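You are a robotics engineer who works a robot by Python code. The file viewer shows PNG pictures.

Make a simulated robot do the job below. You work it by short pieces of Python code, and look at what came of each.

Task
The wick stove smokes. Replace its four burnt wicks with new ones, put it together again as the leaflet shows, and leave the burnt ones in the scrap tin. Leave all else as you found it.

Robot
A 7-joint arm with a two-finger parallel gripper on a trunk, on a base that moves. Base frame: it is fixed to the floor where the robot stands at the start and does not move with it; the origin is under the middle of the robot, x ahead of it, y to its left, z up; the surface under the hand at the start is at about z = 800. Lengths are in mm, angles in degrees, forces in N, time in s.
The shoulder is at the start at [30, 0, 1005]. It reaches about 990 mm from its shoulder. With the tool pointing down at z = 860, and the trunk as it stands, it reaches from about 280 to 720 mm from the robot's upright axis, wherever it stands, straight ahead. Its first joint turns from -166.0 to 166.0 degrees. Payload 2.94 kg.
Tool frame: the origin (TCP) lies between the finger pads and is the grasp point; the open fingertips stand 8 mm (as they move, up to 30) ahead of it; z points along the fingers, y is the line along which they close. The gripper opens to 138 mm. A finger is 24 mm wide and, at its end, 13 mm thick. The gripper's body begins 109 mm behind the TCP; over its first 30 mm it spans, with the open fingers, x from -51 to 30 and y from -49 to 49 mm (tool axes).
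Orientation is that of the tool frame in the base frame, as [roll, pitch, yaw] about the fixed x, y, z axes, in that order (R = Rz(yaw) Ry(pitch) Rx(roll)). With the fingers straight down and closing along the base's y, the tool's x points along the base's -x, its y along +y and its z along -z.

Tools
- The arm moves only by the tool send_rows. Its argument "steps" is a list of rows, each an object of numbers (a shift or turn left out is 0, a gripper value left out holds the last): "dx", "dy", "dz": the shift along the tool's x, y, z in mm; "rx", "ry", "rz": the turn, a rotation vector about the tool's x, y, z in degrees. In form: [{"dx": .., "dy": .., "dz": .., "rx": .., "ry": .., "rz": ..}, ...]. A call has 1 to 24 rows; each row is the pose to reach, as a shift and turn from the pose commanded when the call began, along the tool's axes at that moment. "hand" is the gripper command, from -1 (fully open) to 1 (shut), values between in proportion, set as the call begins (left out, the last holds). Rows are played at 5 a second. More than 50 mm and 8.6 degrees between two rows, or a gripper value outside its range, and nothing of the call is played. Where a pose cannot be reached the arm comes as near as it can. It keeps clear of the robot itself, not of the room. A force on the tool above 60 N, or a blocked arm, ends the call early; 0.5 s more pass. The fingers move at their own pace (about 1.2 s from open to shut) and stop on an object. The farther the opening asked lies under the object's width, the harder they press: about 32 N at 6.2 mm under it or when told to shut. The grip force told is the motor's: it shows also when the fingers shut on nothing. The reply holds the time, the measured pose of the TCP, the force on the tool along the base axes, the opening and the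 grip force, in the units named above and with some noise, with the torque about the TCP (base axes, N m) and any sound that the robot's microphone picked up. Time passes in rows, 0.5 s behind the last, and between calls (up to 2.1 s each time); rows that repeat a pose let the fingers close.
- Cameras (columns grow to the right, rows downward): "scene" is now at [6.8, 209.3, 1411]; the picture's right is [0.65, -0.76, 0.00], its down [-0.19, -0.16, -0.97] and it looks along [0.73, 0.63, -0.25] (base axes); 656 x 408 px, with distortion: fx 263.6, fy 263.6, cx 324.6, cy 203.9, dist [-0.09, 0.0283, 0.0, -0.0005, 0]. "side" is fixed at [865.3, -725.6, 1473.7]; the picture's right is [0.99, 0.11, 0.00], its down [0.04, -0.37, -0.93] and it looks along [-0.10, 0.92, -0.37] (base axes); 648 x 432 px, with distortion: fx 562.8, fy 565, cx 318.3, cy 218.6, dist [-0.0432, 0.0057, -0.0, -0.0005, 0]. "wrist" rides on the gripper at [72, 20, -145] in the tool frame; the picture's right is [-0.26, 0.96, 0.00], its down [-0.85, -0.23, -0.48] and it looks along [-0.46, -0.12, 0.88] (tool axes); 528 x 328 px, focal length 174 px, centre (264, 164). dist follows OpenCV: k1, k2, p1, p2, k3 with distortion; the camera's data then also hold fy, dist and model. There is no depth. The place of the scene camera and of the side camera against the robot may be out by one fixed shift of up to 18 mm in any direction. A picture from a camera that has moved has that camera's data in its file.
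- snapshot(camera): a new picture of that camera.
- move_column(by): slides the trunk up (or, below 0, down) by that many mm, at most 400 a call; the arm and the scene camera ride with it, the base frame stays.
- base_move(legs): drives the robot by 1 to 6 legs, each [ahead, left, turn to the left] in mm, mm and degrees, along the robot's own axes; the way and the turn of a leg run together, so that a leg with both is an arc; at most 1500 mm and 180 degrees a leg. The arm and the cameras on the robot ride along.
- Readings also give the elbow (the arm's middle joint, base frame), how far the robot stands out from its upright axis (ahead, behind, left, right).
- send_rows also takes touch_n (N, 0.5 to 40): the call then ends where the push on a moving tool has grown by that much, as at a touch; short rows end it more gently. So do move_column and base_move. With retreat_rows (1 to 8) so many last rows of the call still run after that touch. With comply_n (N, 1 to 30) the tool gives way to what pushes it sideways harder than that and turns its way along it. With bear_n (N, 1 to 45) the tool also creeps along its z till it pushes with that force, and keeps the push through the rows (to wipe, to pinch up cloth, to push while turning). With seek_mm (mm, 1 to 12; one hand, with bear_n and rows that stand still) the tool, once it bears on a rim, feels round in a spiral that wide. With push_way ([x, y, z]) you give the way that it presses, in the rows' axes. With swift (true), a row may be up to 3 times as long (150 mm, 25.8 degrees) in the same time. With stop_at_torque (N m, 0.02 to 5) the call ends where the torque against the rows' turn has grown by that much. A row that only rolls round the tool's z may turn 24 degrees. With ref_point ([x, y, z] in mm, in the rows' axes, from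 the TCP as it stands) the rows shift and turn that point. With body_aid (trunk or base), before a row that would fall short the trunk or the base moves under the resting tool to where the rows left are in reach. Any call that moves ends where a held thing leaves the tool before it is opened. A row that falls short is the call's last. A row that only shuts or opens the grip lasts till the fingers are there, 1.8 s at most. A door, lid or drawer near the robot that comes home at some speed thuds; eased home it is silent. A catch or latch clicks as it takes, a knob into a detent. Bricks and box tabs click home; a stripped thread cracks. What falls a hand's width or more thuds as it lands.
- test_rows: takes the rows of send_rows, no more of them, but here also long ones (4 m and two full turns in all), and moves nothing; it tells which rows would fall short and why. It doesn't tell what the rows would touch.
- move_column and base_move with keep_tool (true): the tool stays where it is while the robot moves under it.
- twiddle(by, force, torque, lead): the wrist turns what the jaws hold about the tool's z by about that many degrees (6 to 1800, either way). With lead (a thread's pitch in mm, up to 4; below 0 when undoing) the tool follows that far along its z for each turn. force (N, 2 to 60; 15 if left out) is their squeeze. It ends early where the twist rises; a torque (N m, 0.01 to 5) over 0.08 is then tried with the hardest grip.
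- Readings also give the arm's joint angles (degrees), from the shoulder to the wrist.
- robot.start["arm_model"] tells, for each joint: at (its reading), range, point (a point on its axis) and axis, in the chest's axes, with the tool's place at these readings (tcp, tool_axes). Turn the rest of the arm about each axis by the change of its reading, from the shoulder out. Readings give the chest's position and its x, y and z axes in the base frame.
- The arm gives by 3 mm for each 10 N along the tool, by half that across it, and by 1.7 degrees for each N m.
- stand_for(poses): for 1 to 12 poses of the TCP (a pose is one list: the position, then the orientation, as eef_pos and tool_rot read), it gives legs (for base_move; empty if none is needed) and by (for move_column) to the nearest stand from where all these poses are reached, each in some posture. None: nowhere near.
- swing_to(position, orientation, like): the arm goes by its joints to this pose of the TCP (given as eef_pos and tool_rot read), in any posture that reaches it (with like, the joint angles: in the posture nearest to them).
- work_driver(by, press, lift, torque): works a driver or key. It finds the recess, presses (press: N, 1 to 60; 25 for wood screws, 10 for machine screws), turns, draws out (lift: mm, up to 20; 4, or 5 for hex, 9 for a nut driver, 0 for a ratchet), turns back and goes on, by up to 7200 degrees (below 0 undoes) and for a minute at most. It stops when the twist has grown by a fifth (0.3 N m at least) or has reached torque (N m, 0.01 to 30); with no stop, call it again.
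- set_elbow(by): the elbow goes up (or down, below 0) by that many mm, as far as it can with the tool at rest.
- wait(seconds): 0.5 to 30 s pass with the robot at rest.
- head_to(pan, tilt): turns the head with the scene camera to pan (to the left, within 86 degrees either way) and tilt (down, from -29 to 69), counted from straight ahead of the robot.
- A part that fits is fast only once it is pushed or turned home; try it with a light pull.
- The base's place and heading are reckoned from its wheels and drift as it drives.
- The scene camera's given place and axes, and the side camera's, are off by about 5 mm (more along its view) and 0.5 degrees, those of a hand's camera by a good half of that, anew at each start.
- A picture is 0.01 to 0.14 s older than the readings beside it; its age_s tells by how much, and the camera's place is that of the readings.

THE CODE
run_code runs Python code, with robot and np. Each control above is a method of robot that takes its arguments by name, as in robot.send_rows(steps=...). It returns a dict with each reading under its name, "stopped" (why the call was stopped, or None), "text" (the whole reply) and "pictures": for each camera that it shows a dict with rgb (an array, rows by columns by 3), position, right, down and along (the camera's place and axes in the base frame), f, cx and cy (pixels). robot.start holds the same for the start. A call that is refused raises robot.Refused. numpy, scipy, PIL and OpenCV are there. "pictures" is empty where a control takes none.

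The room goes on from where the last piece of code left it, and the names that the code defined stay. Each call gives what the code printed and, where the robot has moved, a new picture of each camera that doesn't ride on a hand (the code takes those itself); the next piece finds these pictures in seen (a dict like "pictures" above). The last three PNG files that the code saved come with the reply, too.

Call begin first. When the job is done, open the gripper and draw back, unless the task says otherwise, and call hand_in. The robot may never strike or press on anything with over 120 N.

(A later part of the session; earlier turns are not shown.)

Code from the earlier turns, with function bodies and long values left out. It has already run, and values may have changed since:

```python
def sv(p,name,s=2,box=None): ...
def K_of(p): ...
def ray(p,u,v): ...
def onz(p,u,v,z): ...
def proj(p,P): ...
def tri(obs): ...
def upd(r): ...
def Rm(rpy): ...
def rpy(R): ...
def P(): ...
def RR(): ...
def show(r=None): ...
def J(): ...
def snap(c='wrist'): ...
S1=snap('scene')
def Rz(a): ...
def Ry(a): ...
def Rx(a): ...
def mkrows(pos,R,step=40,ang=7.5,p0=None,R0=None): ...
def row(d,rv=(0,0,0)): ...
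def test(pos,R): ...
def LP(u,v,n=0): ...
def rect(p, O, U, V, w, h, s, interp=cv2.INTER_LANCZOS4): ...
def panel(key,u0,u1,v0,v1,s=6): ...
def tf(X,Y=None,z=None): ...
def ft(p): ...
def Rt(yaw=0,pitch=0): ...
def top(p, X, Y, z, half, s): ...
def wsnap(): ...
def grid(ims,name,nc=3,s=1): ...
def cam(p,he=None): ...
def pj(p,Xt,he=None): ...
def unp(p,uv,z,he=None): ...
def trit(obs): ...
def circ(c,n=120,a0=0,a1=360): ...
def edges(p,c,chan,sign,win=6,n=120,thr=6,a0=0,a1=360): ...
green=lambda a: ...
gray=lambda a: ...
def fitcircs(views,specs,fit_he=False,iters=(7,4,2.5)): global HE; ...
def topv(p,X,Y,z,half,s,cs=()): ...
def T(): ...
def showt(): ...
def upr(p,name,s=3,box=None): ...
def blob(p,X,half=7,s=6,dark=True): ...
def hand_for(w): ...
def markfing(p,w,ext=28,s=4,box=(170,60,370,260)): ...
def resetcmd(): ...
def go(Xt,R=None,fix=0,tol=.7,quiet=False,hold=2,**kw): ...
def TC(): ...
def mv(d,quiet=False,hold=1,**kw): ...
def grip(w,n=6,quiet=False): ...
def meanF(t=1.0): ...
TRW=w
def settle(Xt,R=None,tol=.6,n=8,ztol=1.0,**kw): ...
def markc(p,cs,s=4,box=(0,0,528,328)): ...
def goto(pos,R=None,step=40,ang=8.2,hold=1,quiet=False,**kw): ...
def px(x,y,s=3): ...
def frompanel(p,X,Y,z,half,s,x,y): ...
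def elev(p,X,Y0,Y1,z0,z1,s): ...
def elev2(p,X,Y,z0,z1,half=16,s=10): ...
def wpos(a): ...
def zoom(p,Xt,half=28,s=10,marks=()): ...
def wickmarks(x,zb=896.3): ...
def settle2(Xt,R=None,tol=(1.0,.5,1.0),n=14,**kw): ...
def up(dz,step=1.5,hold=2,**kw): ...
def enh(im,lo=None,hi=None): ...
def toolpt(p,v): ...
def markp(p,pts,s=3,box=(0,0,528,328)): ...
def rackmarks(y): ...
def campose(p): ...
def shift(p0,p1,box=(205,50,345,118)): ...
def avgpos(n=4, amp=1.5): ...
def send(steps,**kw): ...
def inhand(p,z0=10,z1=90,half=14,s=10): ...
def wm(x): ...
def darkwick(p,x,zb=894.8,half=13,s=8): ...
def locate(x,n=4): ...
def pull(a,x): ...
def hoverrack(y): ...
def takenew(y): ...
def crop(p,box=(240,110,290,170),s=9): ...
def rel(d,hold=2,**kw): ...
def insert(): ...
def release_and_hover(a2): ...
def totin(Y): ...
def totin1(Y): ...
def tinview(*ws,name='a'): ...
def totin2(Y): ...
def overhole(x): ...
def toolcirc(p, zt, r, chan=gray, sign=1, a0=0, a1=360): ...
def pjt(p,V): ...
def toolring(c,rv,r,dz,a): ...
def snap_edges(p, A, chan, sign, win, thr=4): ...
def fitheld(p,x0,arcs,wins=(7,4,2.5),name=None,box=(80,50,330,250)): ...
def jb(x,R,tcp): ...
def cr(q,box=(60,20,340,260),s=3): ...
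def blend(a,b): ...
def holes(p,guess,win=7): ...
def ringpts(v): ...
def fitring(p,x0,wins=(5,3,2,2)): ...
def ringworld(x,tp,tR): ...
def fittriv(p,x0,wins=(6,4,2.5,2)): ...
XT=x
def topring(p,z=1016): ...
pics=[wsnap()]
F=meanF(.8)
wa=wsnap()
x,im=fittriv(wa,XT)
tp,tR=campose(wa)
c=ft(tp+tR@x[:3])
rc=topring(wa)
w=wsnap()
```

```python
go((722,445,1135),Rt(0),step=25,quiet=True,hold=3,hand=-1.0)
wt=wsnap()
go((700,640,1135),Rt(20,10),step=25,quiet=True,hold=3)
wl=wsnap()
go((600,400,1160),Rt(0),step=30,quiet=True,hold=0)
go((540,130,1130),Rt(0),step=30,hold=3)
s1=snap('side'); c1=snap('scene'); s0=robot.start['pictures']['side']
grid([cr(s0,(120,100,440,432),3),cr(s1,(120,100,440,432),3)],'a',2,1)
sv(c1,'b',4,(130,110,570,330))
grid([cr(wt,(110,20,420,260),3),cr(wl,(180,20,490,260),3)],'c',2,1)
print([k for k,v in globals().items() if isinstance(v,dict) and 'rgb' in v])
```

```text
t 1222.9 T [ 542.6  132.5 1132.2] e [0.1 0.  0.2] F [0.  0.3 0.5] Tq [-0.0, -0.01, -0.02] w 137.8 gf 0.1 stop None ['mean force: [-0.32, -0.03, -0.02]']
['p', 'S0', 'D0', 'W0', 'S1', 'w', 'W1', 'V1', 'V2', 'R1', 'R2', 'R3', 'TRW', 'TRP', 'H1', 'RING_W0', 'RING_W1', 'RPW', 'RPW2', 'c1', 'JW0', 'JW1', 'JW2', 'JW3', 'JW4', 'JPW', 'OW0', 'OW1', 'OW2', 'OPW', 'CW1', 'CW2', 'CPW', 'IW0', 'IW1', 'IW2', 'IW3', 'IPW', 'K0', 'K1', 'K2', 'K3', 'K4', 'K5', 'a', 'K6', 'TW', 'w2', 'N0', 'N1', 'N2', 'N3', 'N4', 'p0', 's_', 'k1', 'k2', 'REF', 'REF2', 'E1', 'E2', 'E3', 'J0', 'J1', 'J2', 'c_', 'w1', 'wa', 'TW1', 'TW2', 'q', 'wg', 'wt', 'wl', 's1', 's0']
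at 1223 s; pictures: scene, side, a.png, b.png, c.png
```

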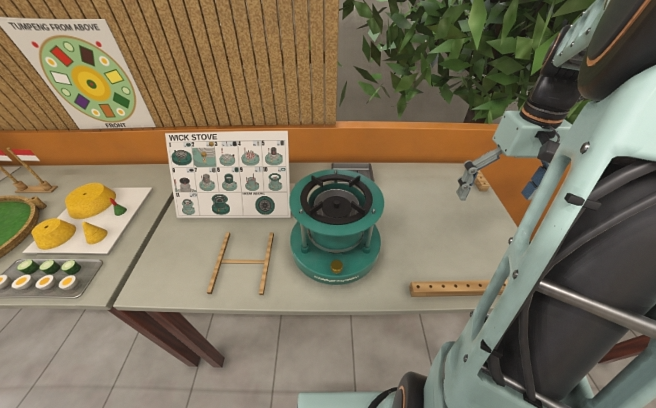

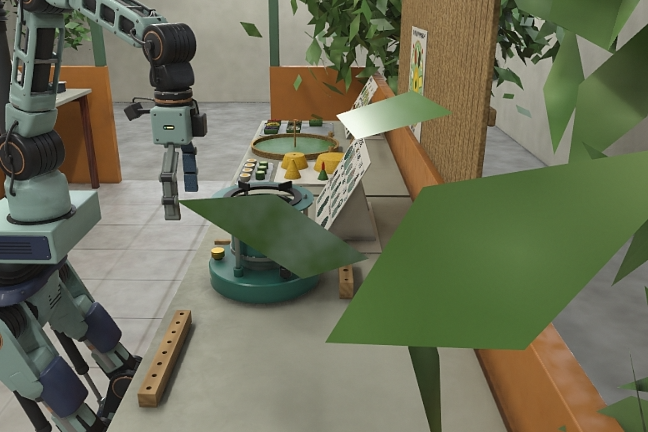

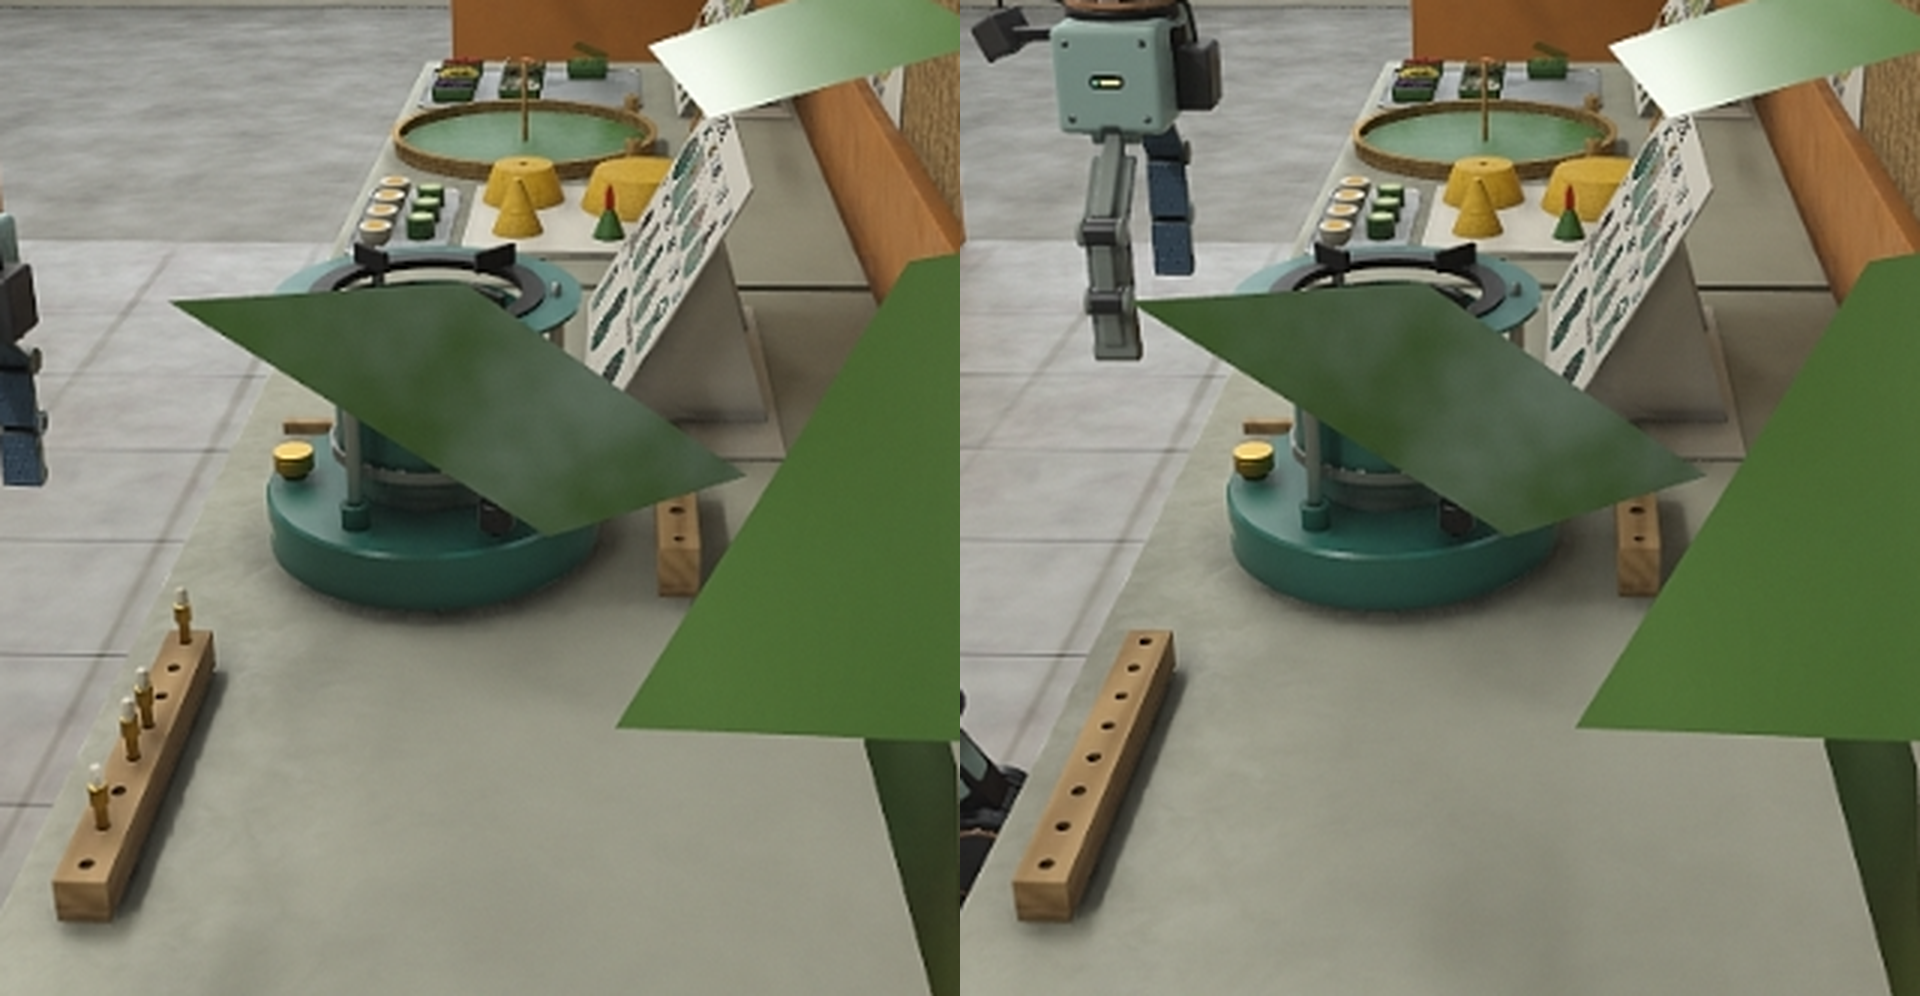

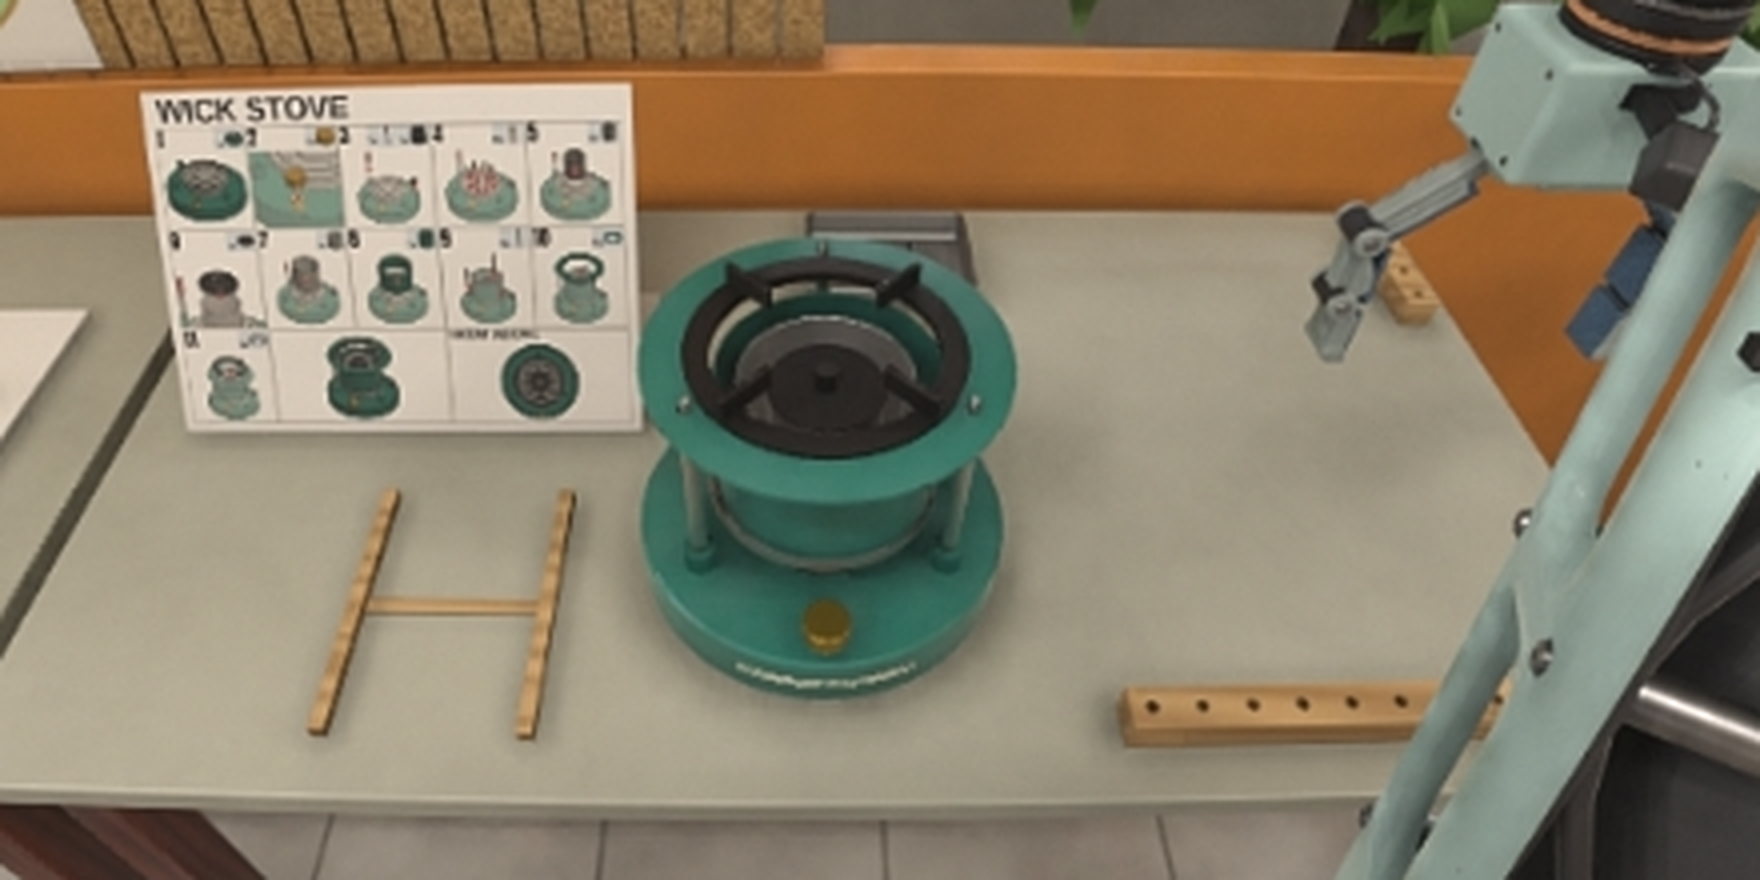

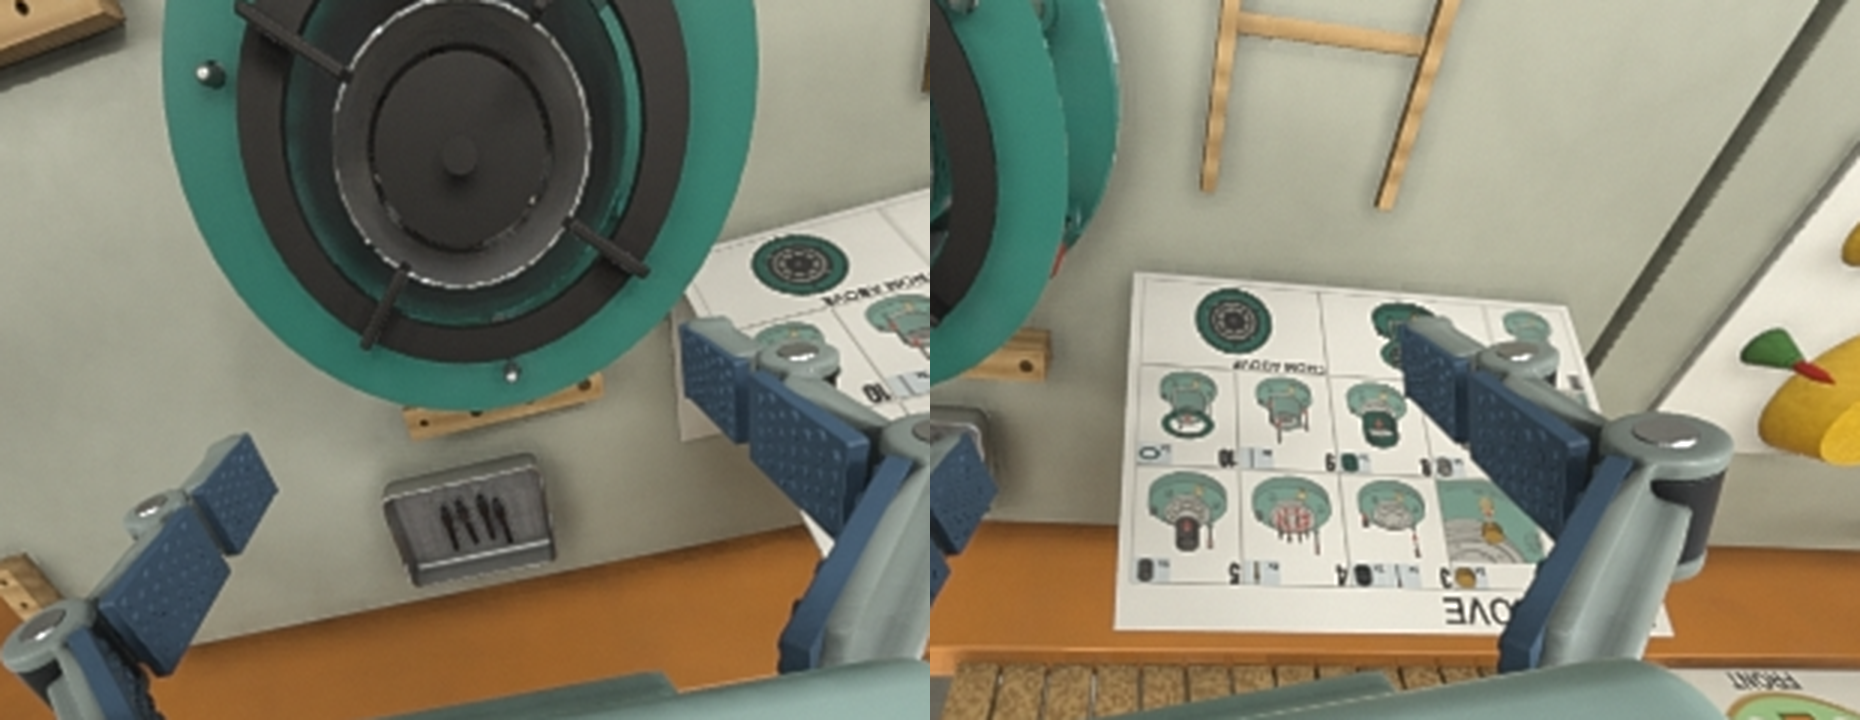

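```python
sv(cr(blend(s0,s1),(120,100,440,432),3),'a',1)
print(S1['position'],S1['along'],c1['position'],c1['along'])
grid([cr(S1,(100,110,570,330),3),cr(c1,(100,110,570,330),3)],'b',1,1)
```

```text
[ -76.1  881.9 1511.8] [ 0.8  0.1 -0.6] [  77.1  522.8 1505. ] [ 0.7  0.1 -0.7]
at 1223 s; pictures: a.png, b.png
```

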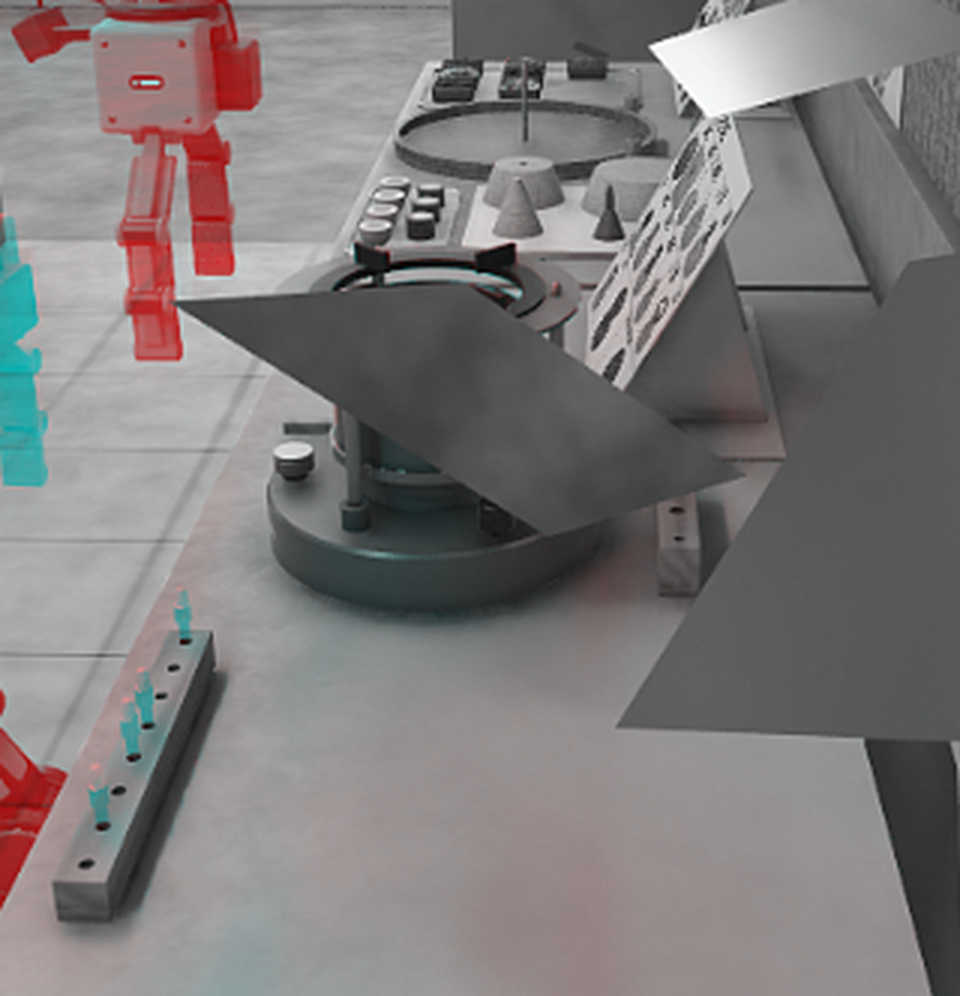

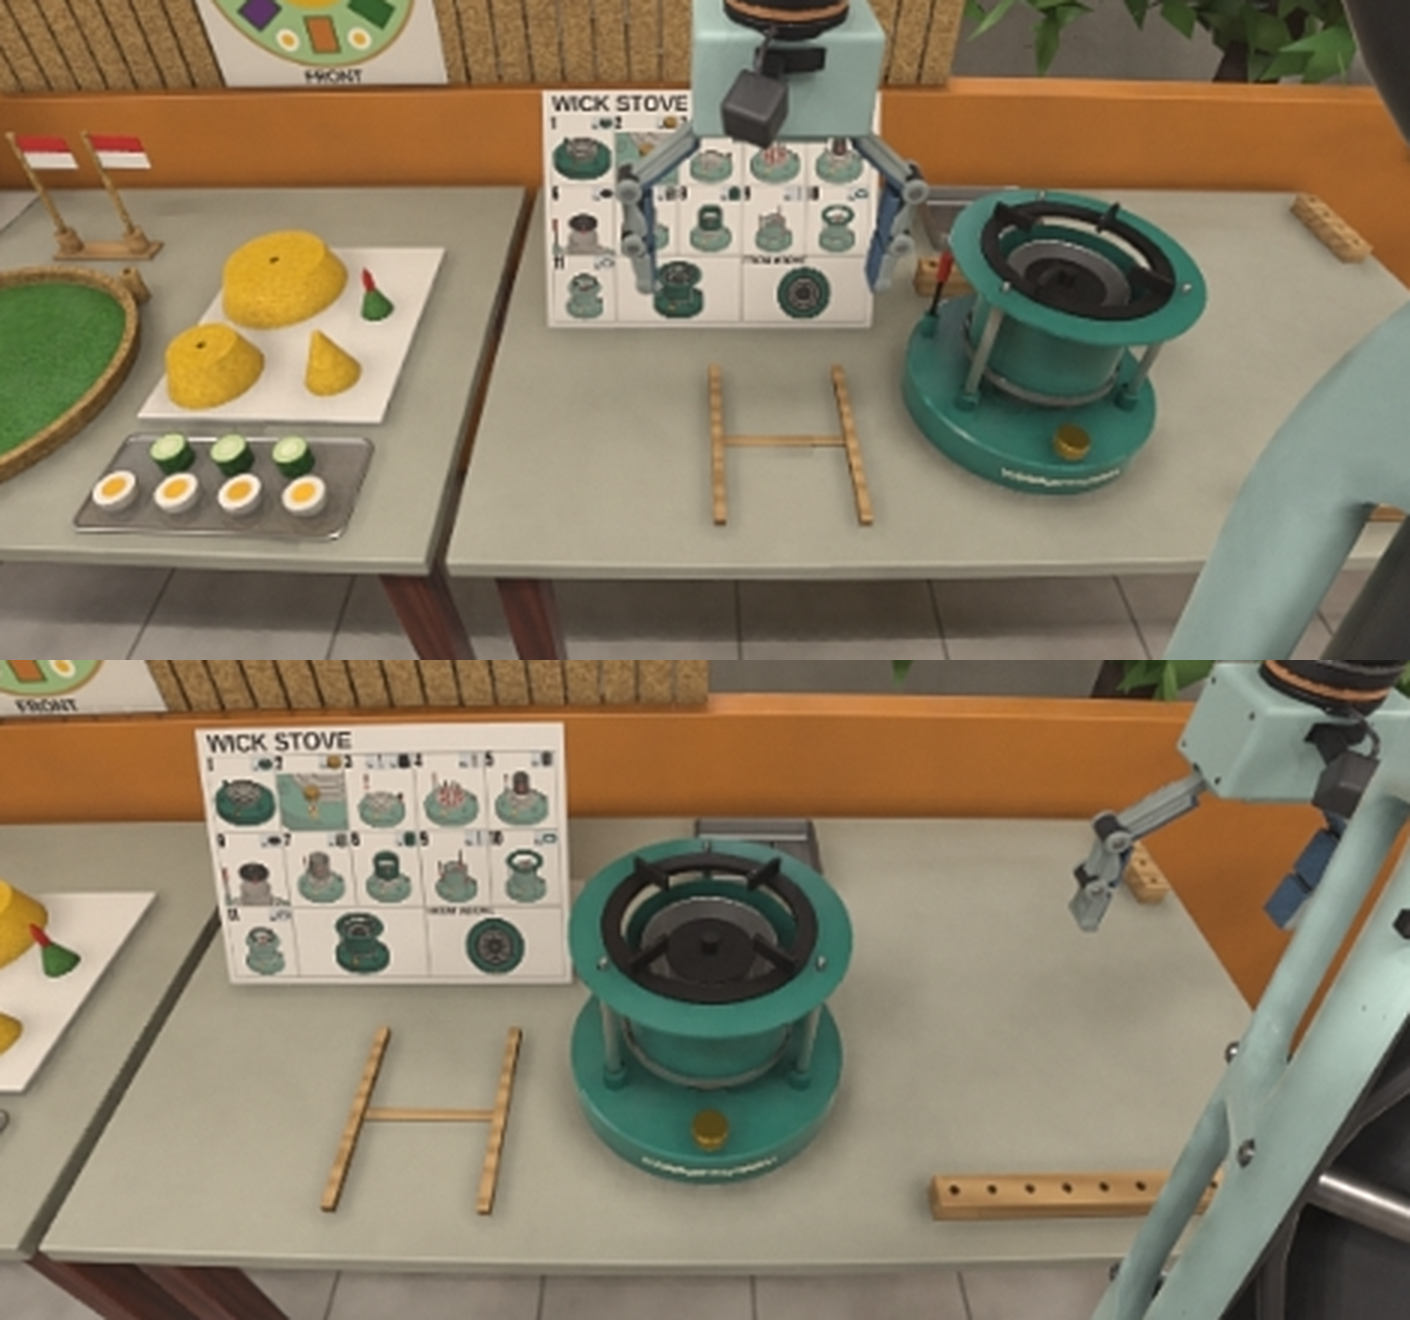

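Request:
hand_in()

```text
Handed in.
```

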